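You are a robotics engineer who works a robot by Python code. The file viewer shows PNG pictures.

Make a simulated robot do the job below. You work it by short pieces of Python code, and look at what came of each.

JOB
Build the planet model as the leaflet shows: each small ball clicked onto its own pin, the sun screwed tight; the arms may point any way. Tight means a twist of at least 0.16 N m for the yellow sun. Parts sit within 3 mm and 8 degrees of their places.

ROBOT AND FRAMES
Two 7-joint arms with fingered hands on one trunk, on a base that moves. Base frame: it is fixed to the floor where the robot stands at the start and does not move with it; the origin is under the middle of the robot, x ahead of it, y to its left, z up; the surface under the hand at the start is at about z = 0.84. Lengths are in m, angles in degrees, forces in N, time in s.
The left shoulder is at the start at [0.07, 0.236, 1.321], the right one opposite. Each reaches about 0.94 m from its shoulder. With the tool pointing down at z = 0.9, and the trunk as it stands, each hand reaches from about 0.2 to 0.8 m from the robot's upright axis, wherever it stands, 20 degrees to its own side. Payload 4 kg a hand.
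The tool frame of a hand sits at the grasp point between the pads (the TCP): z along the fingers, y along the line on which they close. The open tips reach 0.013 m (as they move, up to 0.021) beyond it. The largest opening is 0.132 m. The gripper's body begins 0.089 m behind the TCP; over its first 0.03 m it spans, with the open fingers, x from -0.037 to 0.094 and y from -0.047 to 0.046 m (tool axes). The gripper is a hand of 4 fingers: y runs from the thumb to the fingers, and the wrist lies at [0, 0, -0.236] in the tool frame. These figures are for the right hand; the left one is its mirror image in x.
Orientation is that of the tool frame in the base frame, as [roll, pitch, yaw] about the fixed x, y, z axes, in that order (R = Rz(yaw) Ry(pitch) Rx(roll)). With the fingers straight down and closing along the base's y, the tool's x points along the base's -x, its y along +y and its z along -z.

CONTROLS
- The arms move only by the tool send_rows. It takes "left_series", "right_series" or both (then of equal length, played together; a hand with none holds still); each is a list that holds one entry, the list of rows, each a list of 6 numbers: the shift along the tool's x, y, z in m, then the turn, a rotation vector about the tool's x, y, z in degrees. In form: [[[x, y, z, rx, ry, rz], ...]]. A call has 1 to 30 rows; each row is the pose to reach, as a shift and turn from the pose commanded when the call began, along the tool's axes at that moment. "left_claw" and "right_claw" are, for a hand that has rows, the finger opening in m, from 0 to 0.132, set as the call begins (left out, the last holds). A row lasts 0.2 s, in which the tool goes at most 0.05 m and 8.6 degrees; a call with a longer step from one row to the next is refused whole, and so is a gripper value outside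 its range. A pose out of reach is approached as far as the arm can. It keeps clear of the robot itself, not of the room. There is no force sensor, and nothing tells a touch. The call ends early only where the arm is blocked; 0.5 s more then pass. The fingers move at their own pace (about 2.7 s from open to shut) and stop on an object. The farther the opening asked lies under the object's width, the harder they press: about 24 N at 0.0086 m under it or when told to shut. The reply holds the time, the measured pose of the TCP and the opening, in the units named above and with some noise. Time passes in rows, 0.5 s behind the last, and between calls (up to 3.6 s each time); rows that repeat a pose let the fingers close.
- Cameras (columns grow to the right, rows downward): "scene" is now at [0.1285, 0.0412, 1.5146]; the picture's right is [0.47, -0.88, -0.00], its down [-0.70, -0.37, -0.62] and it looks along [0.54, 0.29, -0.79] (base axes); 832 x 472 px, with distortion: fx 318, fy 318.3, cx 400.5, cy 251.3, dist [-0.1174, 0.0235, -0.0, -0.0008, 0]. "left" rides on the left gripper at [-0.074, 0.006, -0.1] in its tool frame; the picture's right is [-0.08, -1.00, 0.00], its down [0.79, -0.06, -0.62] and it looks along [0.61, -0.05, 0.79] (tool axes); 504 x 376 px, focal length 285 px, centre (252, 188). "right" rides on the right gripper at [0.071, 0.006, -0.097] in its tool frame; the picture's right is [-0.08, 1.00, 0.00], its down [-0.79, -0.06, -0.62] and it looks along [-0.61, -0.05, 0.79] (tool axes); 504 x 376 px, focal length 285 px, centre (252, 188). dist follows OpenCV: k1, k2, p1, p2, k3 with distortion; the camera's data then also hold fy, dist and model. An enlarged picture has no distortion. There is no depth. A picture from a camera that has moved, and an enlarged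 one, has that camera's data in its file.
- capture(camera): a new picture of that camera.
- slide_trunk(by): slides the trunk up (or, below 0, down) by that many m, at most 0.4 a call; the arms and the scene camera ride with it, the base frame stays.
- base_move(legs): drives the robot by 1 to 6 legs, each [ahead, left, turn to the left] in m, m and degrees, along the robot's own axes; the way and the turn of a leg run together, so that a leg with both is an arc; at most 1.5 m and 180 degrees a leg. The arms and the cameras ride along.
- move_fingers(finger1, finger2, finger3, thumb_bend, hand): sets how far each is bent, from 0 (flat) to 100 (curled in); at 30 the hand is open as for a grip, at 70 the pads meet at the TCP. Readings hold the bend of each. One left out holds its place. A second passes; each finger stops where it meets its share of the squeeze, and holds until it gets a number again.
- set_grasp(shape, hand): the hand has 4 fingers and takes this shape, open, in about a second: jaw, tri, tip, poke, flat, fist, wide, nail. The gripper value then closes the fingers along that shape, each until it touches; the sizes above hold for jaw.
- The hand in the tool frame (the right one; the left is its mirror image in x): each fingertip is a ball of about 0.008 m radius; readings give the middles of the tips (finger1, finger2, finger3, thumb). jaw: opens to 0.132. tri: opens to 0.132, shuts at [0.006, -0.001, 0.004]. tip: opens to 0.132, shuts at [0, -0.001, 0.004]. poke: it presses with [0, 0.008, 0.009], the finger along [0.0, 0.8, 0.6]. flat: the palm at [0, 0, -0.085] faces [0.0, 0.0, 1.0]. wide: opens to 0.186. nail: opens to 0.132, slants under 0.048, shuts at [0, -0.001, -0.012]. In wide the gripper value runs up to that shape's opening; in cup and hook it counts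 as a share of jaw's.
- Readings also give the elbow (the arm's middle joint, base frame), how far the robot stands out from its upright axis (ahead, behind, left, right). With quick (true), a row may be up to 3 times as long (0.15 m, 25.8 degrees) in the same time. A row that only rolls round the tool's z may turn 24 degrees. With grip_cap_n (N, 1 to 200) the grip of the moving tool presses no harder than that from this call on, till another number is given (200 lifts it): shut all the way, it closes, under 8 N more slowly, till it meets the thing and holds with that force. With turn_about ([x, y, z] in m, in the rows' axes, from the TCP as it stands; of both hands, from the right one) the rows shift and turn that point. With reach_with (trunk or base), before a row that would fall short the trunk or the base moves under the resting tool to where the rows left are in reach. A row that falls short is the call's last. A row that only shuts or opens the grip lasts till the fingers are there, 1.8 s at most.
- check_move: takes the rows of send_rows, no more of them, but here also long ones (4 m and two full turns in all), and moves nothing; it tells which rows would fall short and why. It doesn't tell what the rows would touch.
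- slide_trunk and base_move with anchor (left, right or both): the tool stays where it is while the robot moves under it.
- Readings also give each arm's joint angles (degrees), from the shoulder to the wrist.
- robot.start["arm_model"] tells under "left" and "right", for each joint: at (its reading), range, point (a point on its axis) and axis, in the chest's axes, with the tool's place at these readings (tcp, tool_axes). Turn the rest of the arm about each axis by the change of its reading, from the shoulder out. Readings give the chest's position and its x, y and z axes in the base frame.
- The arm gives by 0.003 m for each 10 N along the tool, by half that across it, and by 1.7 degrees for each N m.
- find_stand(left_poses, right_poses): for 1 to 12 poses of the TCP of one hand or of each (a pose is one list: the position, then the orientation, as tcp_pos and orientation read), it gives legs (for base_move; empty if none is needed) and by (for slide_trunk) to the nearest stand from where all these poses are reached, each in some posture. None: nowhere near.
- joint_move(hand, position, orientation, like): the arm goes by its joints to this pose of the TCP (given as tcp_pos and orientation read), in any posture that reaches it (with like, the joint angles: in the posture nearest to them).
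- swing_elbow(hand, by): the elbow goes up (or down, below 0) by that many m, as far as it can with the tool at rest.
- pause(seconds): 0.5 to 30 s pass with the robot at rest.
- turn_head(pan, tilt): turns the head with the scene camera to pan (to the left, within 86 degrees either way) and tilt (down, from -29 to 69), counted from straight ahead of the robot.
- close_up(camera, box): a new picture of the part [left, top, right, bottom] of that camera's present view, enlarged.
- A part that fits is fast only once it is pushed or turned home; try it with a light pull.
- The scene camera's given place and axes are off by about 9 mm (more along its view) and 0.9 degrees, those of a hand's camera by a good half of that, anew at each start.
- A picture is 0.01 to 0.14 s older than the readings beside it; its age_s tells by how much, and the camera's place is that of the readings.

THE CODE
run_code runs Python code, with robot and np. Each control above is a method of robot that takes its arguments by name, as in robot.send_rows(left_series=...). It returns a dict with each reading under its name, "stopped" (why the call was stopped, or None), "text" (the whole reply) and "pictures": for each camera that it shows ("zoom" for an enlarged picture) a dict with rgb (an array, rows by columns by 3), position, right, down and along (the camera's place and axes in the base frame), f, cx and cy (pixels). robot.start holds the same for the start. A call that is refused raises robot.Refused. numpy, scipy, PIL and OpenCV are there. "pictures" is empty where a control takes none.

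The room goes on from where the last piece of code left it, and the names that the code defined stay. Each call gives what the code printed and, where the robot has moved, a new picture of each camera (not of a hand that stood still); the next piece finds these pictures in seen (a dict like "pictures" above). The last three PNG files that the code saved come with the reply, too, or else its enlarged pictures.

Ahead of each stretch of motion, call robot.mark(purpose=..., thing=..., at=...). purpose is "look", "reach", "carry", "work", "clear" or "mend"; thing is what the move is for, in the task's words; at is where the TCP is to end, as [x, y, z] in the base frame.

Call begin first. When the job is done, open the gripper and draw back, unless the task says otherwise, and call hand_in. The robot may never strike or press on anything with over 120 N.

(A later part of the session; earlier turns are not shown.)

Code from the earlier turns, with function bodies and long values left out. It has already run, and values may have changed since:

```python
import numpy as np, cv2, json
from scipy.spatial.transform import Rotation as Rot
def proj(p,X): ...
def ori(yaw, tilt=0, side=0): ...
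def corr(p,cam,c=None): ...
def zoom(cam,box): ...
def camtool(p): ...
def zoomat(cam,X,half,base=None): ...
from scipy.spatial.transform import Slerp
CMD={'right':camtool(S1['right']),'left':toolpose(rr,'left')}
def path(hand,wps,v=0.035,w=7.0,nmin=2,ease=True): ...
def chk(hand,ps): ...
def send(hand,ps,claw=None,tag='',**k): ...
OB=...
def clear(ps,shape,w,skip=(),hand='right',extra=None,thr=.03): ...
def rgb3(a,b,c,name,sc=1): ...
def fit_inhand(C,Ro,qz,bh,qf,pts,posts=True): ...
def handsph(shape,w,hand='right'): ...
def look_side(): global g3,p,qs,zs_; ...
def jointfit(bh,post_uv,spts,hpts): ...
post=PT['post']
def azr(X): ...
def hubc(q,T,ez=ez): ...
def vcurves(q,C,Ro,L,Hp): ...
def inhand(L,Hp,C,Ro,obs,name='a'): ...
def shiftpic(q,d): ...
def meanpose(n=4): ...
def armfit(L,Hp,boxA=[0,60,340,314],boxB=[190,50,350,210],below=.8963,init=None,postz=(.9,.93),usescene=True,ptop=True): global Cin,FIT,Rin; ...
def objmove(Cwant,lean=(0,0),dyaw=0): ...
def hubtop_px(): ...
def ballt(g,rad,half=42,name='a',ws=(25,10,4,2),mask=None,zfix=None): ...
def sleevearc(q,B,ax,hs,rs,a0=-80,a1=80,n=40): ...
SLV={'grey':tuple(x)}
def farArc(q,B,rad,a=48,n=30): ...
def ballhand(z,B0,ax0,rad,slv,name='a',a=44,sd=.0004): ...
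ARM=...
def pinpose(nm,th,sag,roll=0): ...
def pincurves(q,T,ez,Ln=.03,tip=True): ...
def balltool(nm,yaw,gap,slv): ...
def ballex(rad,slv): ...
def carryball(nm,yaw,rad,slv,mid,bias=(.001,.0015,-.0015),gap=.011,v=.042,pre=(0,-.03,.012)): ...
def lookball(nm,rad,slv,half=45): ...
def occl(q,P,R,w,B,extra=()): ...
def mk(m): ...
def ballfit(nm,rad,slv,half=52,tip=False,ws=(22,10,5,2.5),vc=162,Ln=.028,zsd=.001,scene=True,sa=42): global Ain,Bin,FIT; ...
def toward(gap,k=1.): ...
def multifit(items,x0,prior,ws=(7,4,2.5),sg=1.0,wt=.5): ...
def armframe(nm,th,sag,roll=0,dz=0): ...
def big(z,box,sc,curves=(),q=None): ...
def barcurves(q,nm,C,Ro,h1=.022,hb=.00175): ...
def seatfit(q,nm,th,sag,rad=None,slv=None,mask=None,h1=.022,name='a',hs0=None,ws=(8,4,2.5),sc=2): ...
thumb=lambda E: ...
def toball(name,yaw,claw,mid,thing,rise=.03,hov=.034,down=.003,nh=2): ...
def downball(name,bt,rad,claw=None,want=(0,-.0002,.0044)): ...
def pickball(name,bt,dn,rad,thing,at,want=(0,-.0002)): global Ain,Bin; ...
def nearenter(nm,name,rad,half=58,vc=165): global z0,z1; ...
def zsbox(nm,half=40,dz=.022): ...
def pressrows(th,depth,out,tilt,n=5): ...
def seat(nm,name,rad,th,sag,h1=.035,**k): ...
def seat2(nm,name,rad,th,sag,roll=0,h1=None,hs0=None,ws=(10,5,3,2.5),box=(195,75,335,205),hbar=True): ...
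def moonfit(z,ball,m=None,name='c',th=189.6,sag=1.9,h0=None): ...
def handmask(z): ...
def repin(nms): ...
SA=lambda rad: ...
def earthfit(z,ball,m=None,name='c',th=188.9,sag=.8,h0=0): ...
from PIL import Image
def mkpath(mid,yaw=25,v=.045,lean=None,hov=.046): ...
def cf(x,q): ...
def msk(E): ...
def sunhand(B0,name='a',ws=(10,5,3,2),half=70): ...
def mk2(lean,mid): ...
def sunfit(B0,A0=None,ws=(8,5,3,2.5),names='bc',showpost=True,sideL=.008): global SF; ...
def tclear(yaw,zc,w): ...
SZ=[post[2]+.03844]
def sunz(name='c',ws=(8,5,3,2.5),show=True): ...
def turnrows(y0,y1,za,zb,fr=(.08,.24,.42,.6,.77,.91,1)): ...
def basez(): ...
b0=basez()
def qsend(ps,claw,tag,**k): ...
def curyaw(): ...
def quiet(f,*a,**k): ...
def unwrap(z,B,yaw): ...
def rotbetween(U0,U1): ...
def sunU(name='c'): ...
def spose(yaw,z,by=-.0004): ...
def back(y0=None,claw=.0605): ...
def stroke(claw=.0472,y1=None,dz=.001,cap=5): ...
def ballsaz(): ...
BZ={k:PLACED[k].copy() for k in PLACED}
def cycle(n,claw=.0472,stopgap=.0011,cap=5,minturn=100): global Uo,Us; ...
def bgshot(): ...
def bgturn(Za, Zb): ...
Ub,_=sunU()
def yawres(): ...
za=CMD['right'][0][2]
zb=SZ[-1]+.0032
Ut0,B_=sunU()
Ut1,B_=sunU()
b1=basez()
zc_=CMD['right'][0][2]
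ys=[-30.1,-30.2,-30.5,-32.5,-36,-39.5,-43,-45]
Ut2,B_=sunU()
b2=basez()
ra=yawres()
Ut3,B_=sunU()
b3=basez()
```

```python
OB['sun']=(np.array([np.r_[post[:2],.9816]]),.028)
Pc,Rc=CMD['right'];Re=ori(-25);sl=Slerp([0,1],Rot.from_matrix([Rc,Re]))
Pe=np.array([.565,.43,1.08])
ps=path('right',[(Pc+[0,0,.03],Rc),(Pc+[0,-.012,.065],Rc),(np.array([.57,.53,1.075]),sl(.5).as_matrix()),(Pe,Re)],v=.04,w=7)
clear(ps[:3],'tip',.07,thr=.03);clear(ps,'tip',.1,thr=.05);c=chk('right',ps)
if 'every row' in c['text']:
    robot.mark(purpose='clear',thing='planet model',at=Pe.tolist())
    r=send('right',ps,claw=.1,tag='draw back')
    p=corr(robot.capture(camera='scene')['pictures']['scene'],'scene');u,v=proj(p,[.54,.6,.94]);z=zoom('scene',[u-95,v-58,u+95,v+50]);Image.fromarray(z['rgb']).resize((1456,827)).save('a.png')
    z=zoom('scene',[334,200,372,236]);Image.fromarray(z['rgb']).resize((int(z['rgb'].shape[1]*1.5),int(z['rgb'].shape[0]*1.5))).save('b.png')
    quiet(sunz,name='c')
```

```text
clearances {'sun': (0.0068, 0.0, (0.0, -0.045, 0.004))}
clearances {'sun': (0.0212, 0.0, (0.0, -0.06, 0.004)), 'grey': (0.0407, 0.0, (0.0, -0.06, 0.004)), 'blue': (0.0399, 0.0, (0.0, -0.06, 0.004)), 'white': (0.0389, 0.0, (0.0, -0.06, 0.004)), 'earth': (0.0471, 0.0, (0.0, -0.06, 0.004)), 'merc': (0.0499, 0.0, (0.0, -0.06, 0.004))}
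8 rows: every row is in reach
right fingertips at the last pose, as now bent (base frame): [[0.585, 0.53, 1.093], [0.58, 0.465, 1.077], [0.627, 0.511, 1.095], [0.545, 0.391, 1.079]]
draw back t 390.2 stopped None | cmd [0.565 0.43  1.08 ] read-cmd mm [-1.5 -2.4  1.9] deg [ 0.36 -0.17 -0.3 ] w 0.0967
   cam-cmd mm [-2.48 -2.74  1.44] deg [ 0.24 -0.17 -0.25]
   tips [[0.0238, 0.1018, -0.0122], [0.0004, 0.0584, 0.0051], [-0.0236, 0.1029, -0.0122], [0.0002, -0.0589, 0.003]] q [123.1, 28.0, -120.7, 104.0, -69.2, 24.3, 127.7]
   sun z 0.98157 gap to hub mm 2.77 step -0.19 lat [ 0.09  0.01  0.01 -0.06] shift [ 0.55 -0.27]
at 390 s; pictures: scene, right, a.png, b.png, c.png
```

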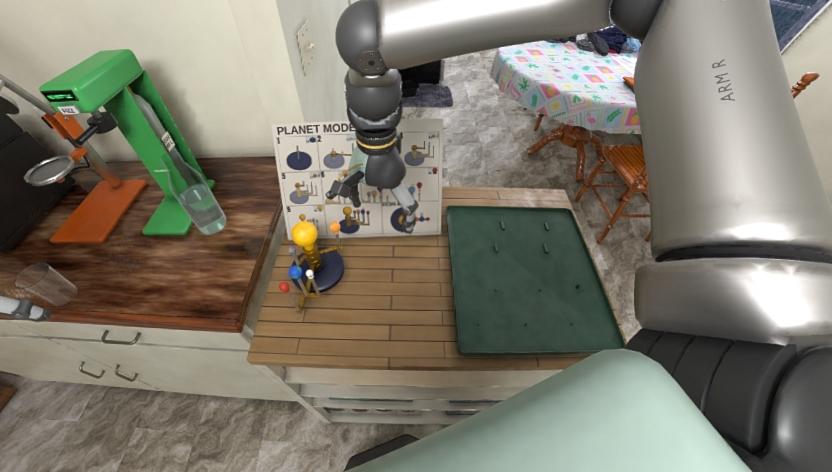

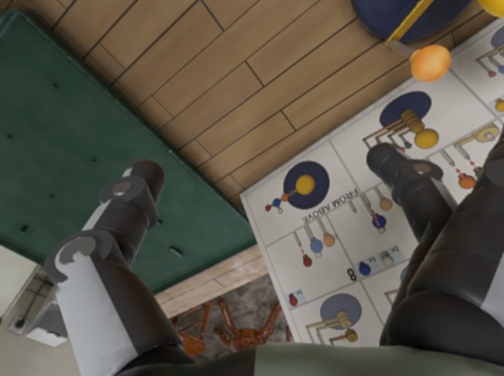

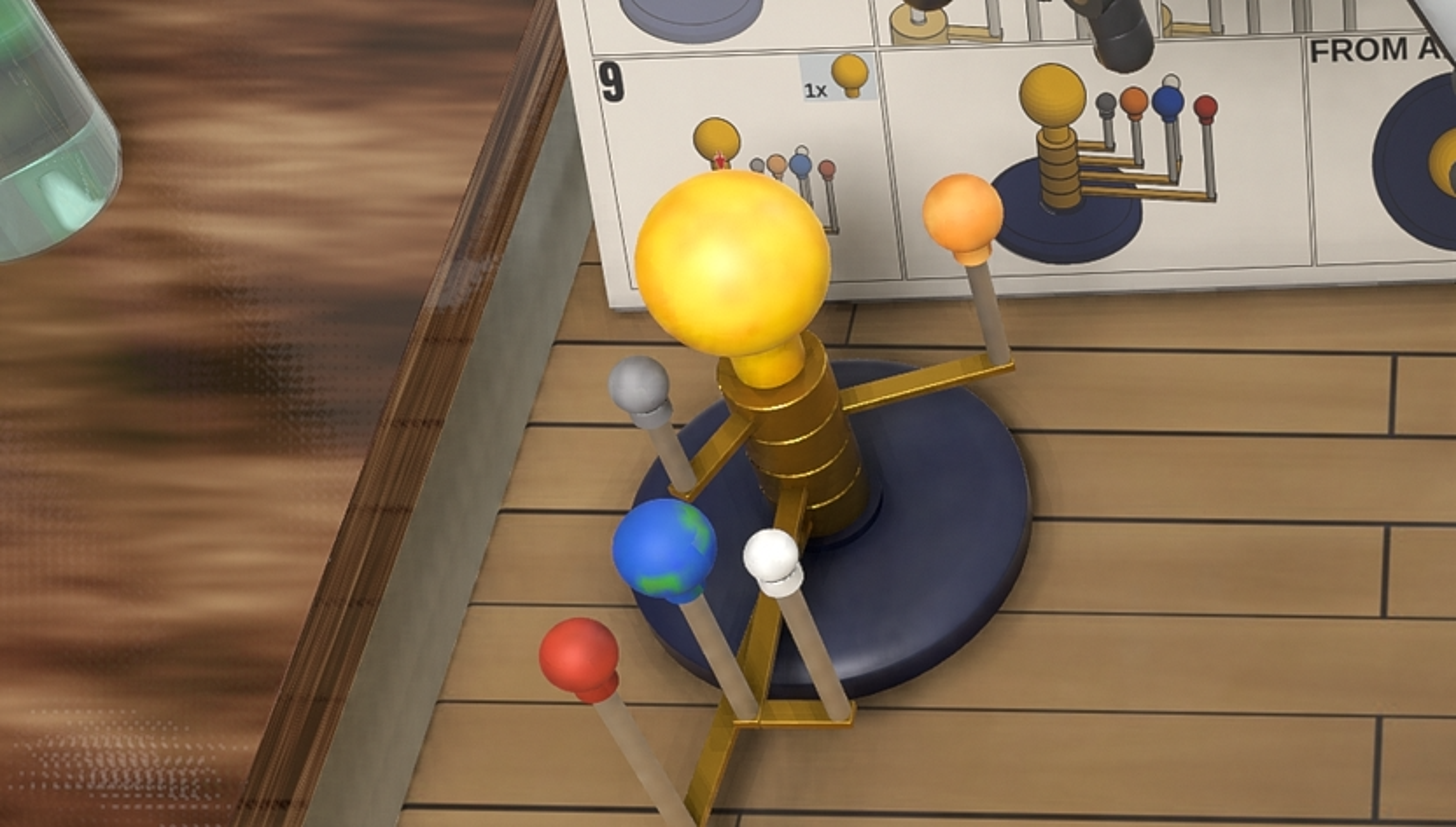

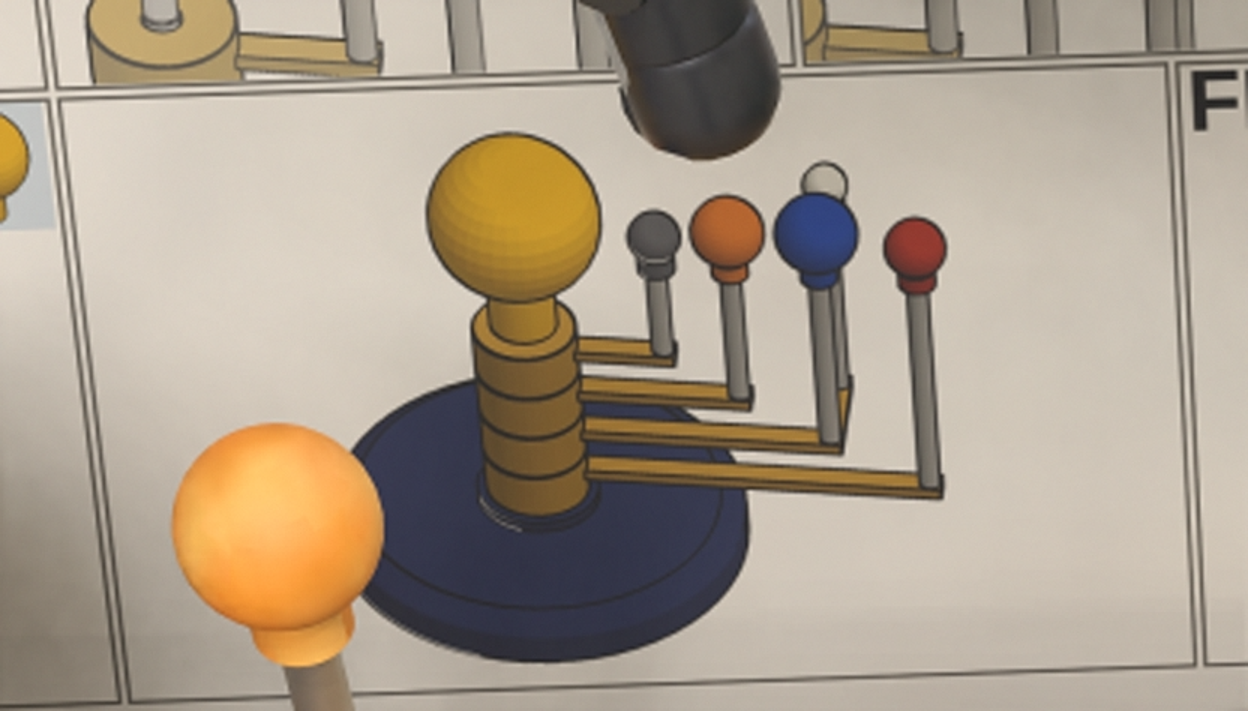

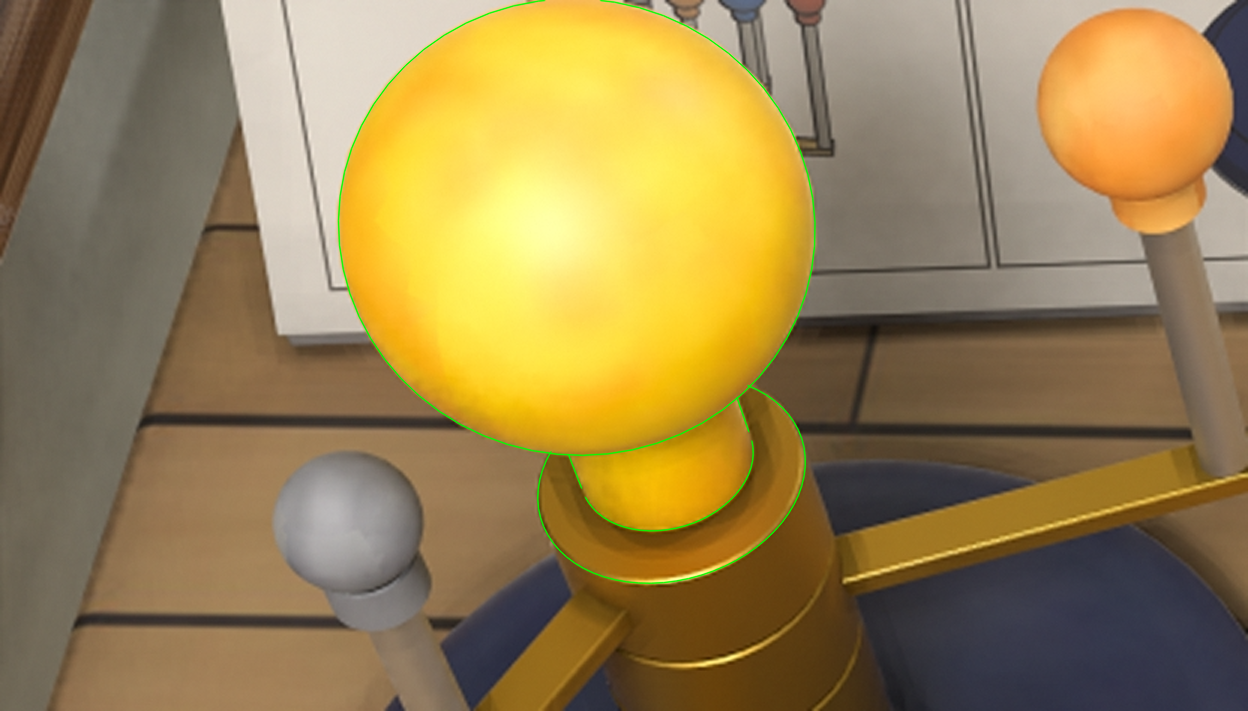

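```python
RADS={'grey':.00845,'orange':.012,'white':.00724,'blue':.01345,'red':.00997}
ims=[]
for nm,bn,th,h1,half,dz in(('mars','red',180.3,.07,56,.04),('earth','blue',188.3,.05,50,.03),('venus','orange',295,.04,44,.02),('merc','grey',160.2,.022,36,.012)):
    try:
        zc,L,Hp,off,_=ARM[nm];X=pinpose(nm,th,1.4)[0]
        q=corr(zoomat('scene',X-[0,0,dz],half),'scene')
        print(bn,'shoulder at',round((Hp-.0055)*1e3,2))
        im=seatfit(q,nm,th,1.5,rad=RADS[bn],slv=SLV[bn],h1=h1,ws=(14,8,4,2.5),name='a',sc=1);ims.append(im)
    except Exception as e: print(nm,'err',e)
H=np.vstack([np.hstack(ims[:2]),np.hstack(ims[2:4])]);Image.fromarray(H).save('a.png')
z=zoomat('scene',BZ['white']-[0,0,.008],24);Image.fromarray(z['rgb']).save('b.png')
```

```text
red shoulder at 92.82
n 146 in1px 137 med 0.22
mars dir 179.47 sag 1.62 roll -0.28 dz -0.18 height of shoulder/mouth 93.18 rel 0.36 lat [-0.    0.07]
blue shoulder at 74.7
n 144 in1px 134 med 0.15
earth dir 187.26 sag 1.37 roll 0.03 dz 0.03 height of shoulder/mouth 74.56 rel -0.14 lat [-0.04 -0.02]
orange shoulder at 56.3
n 148 in1px 140 med 0.18
venus dir 297.01 sag -0.44 roll 0.13 dz 0.01 height of shoulder/mouth 55.37 rel -0.94 lat [-0.02 -0.14]
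grey shoulder at 38.3
n 153 in1px 126 med 0.29
merc dir 158.38 sag 1.27 roll -0.4 dz -0.25 height of shoulder/mouth 38.2 rel -0.1 lat [-0.07  0.05]
at 390 s; pictures: a.png, b.png
```

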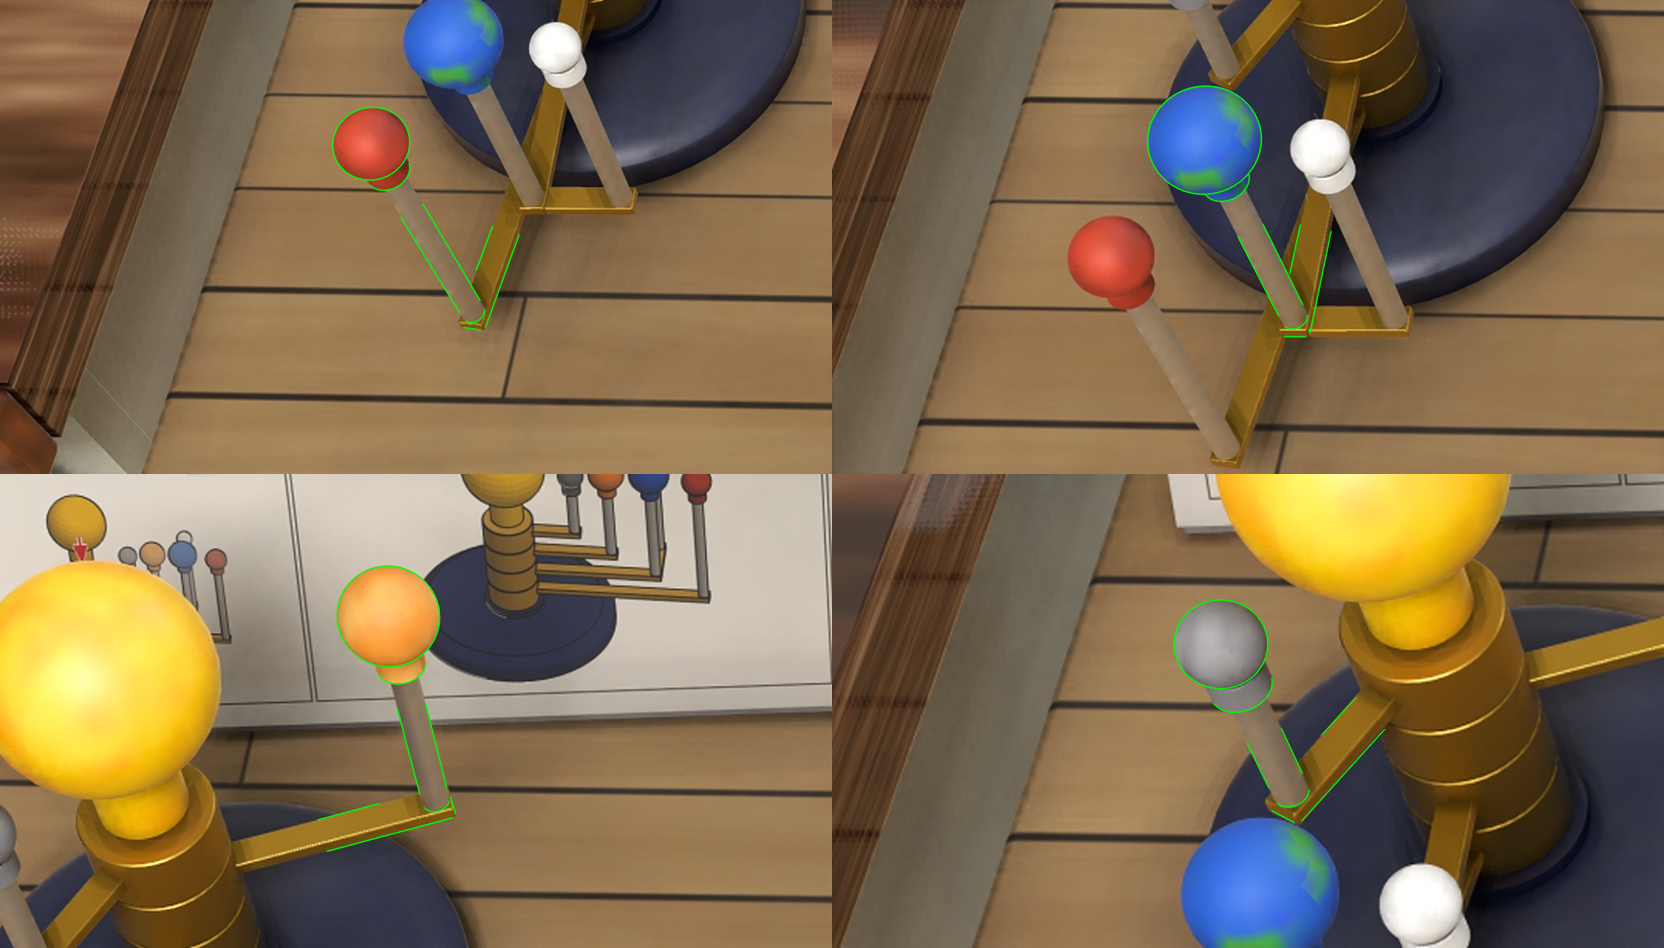

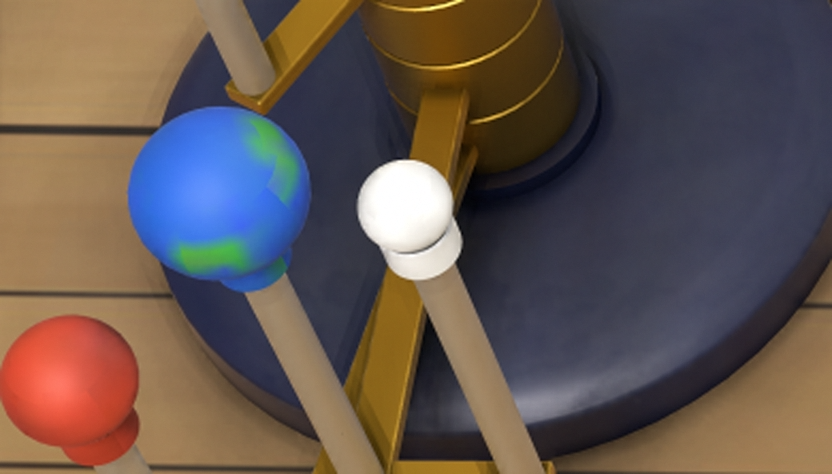

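Request:
hand_in()

```text
Handed in.
```

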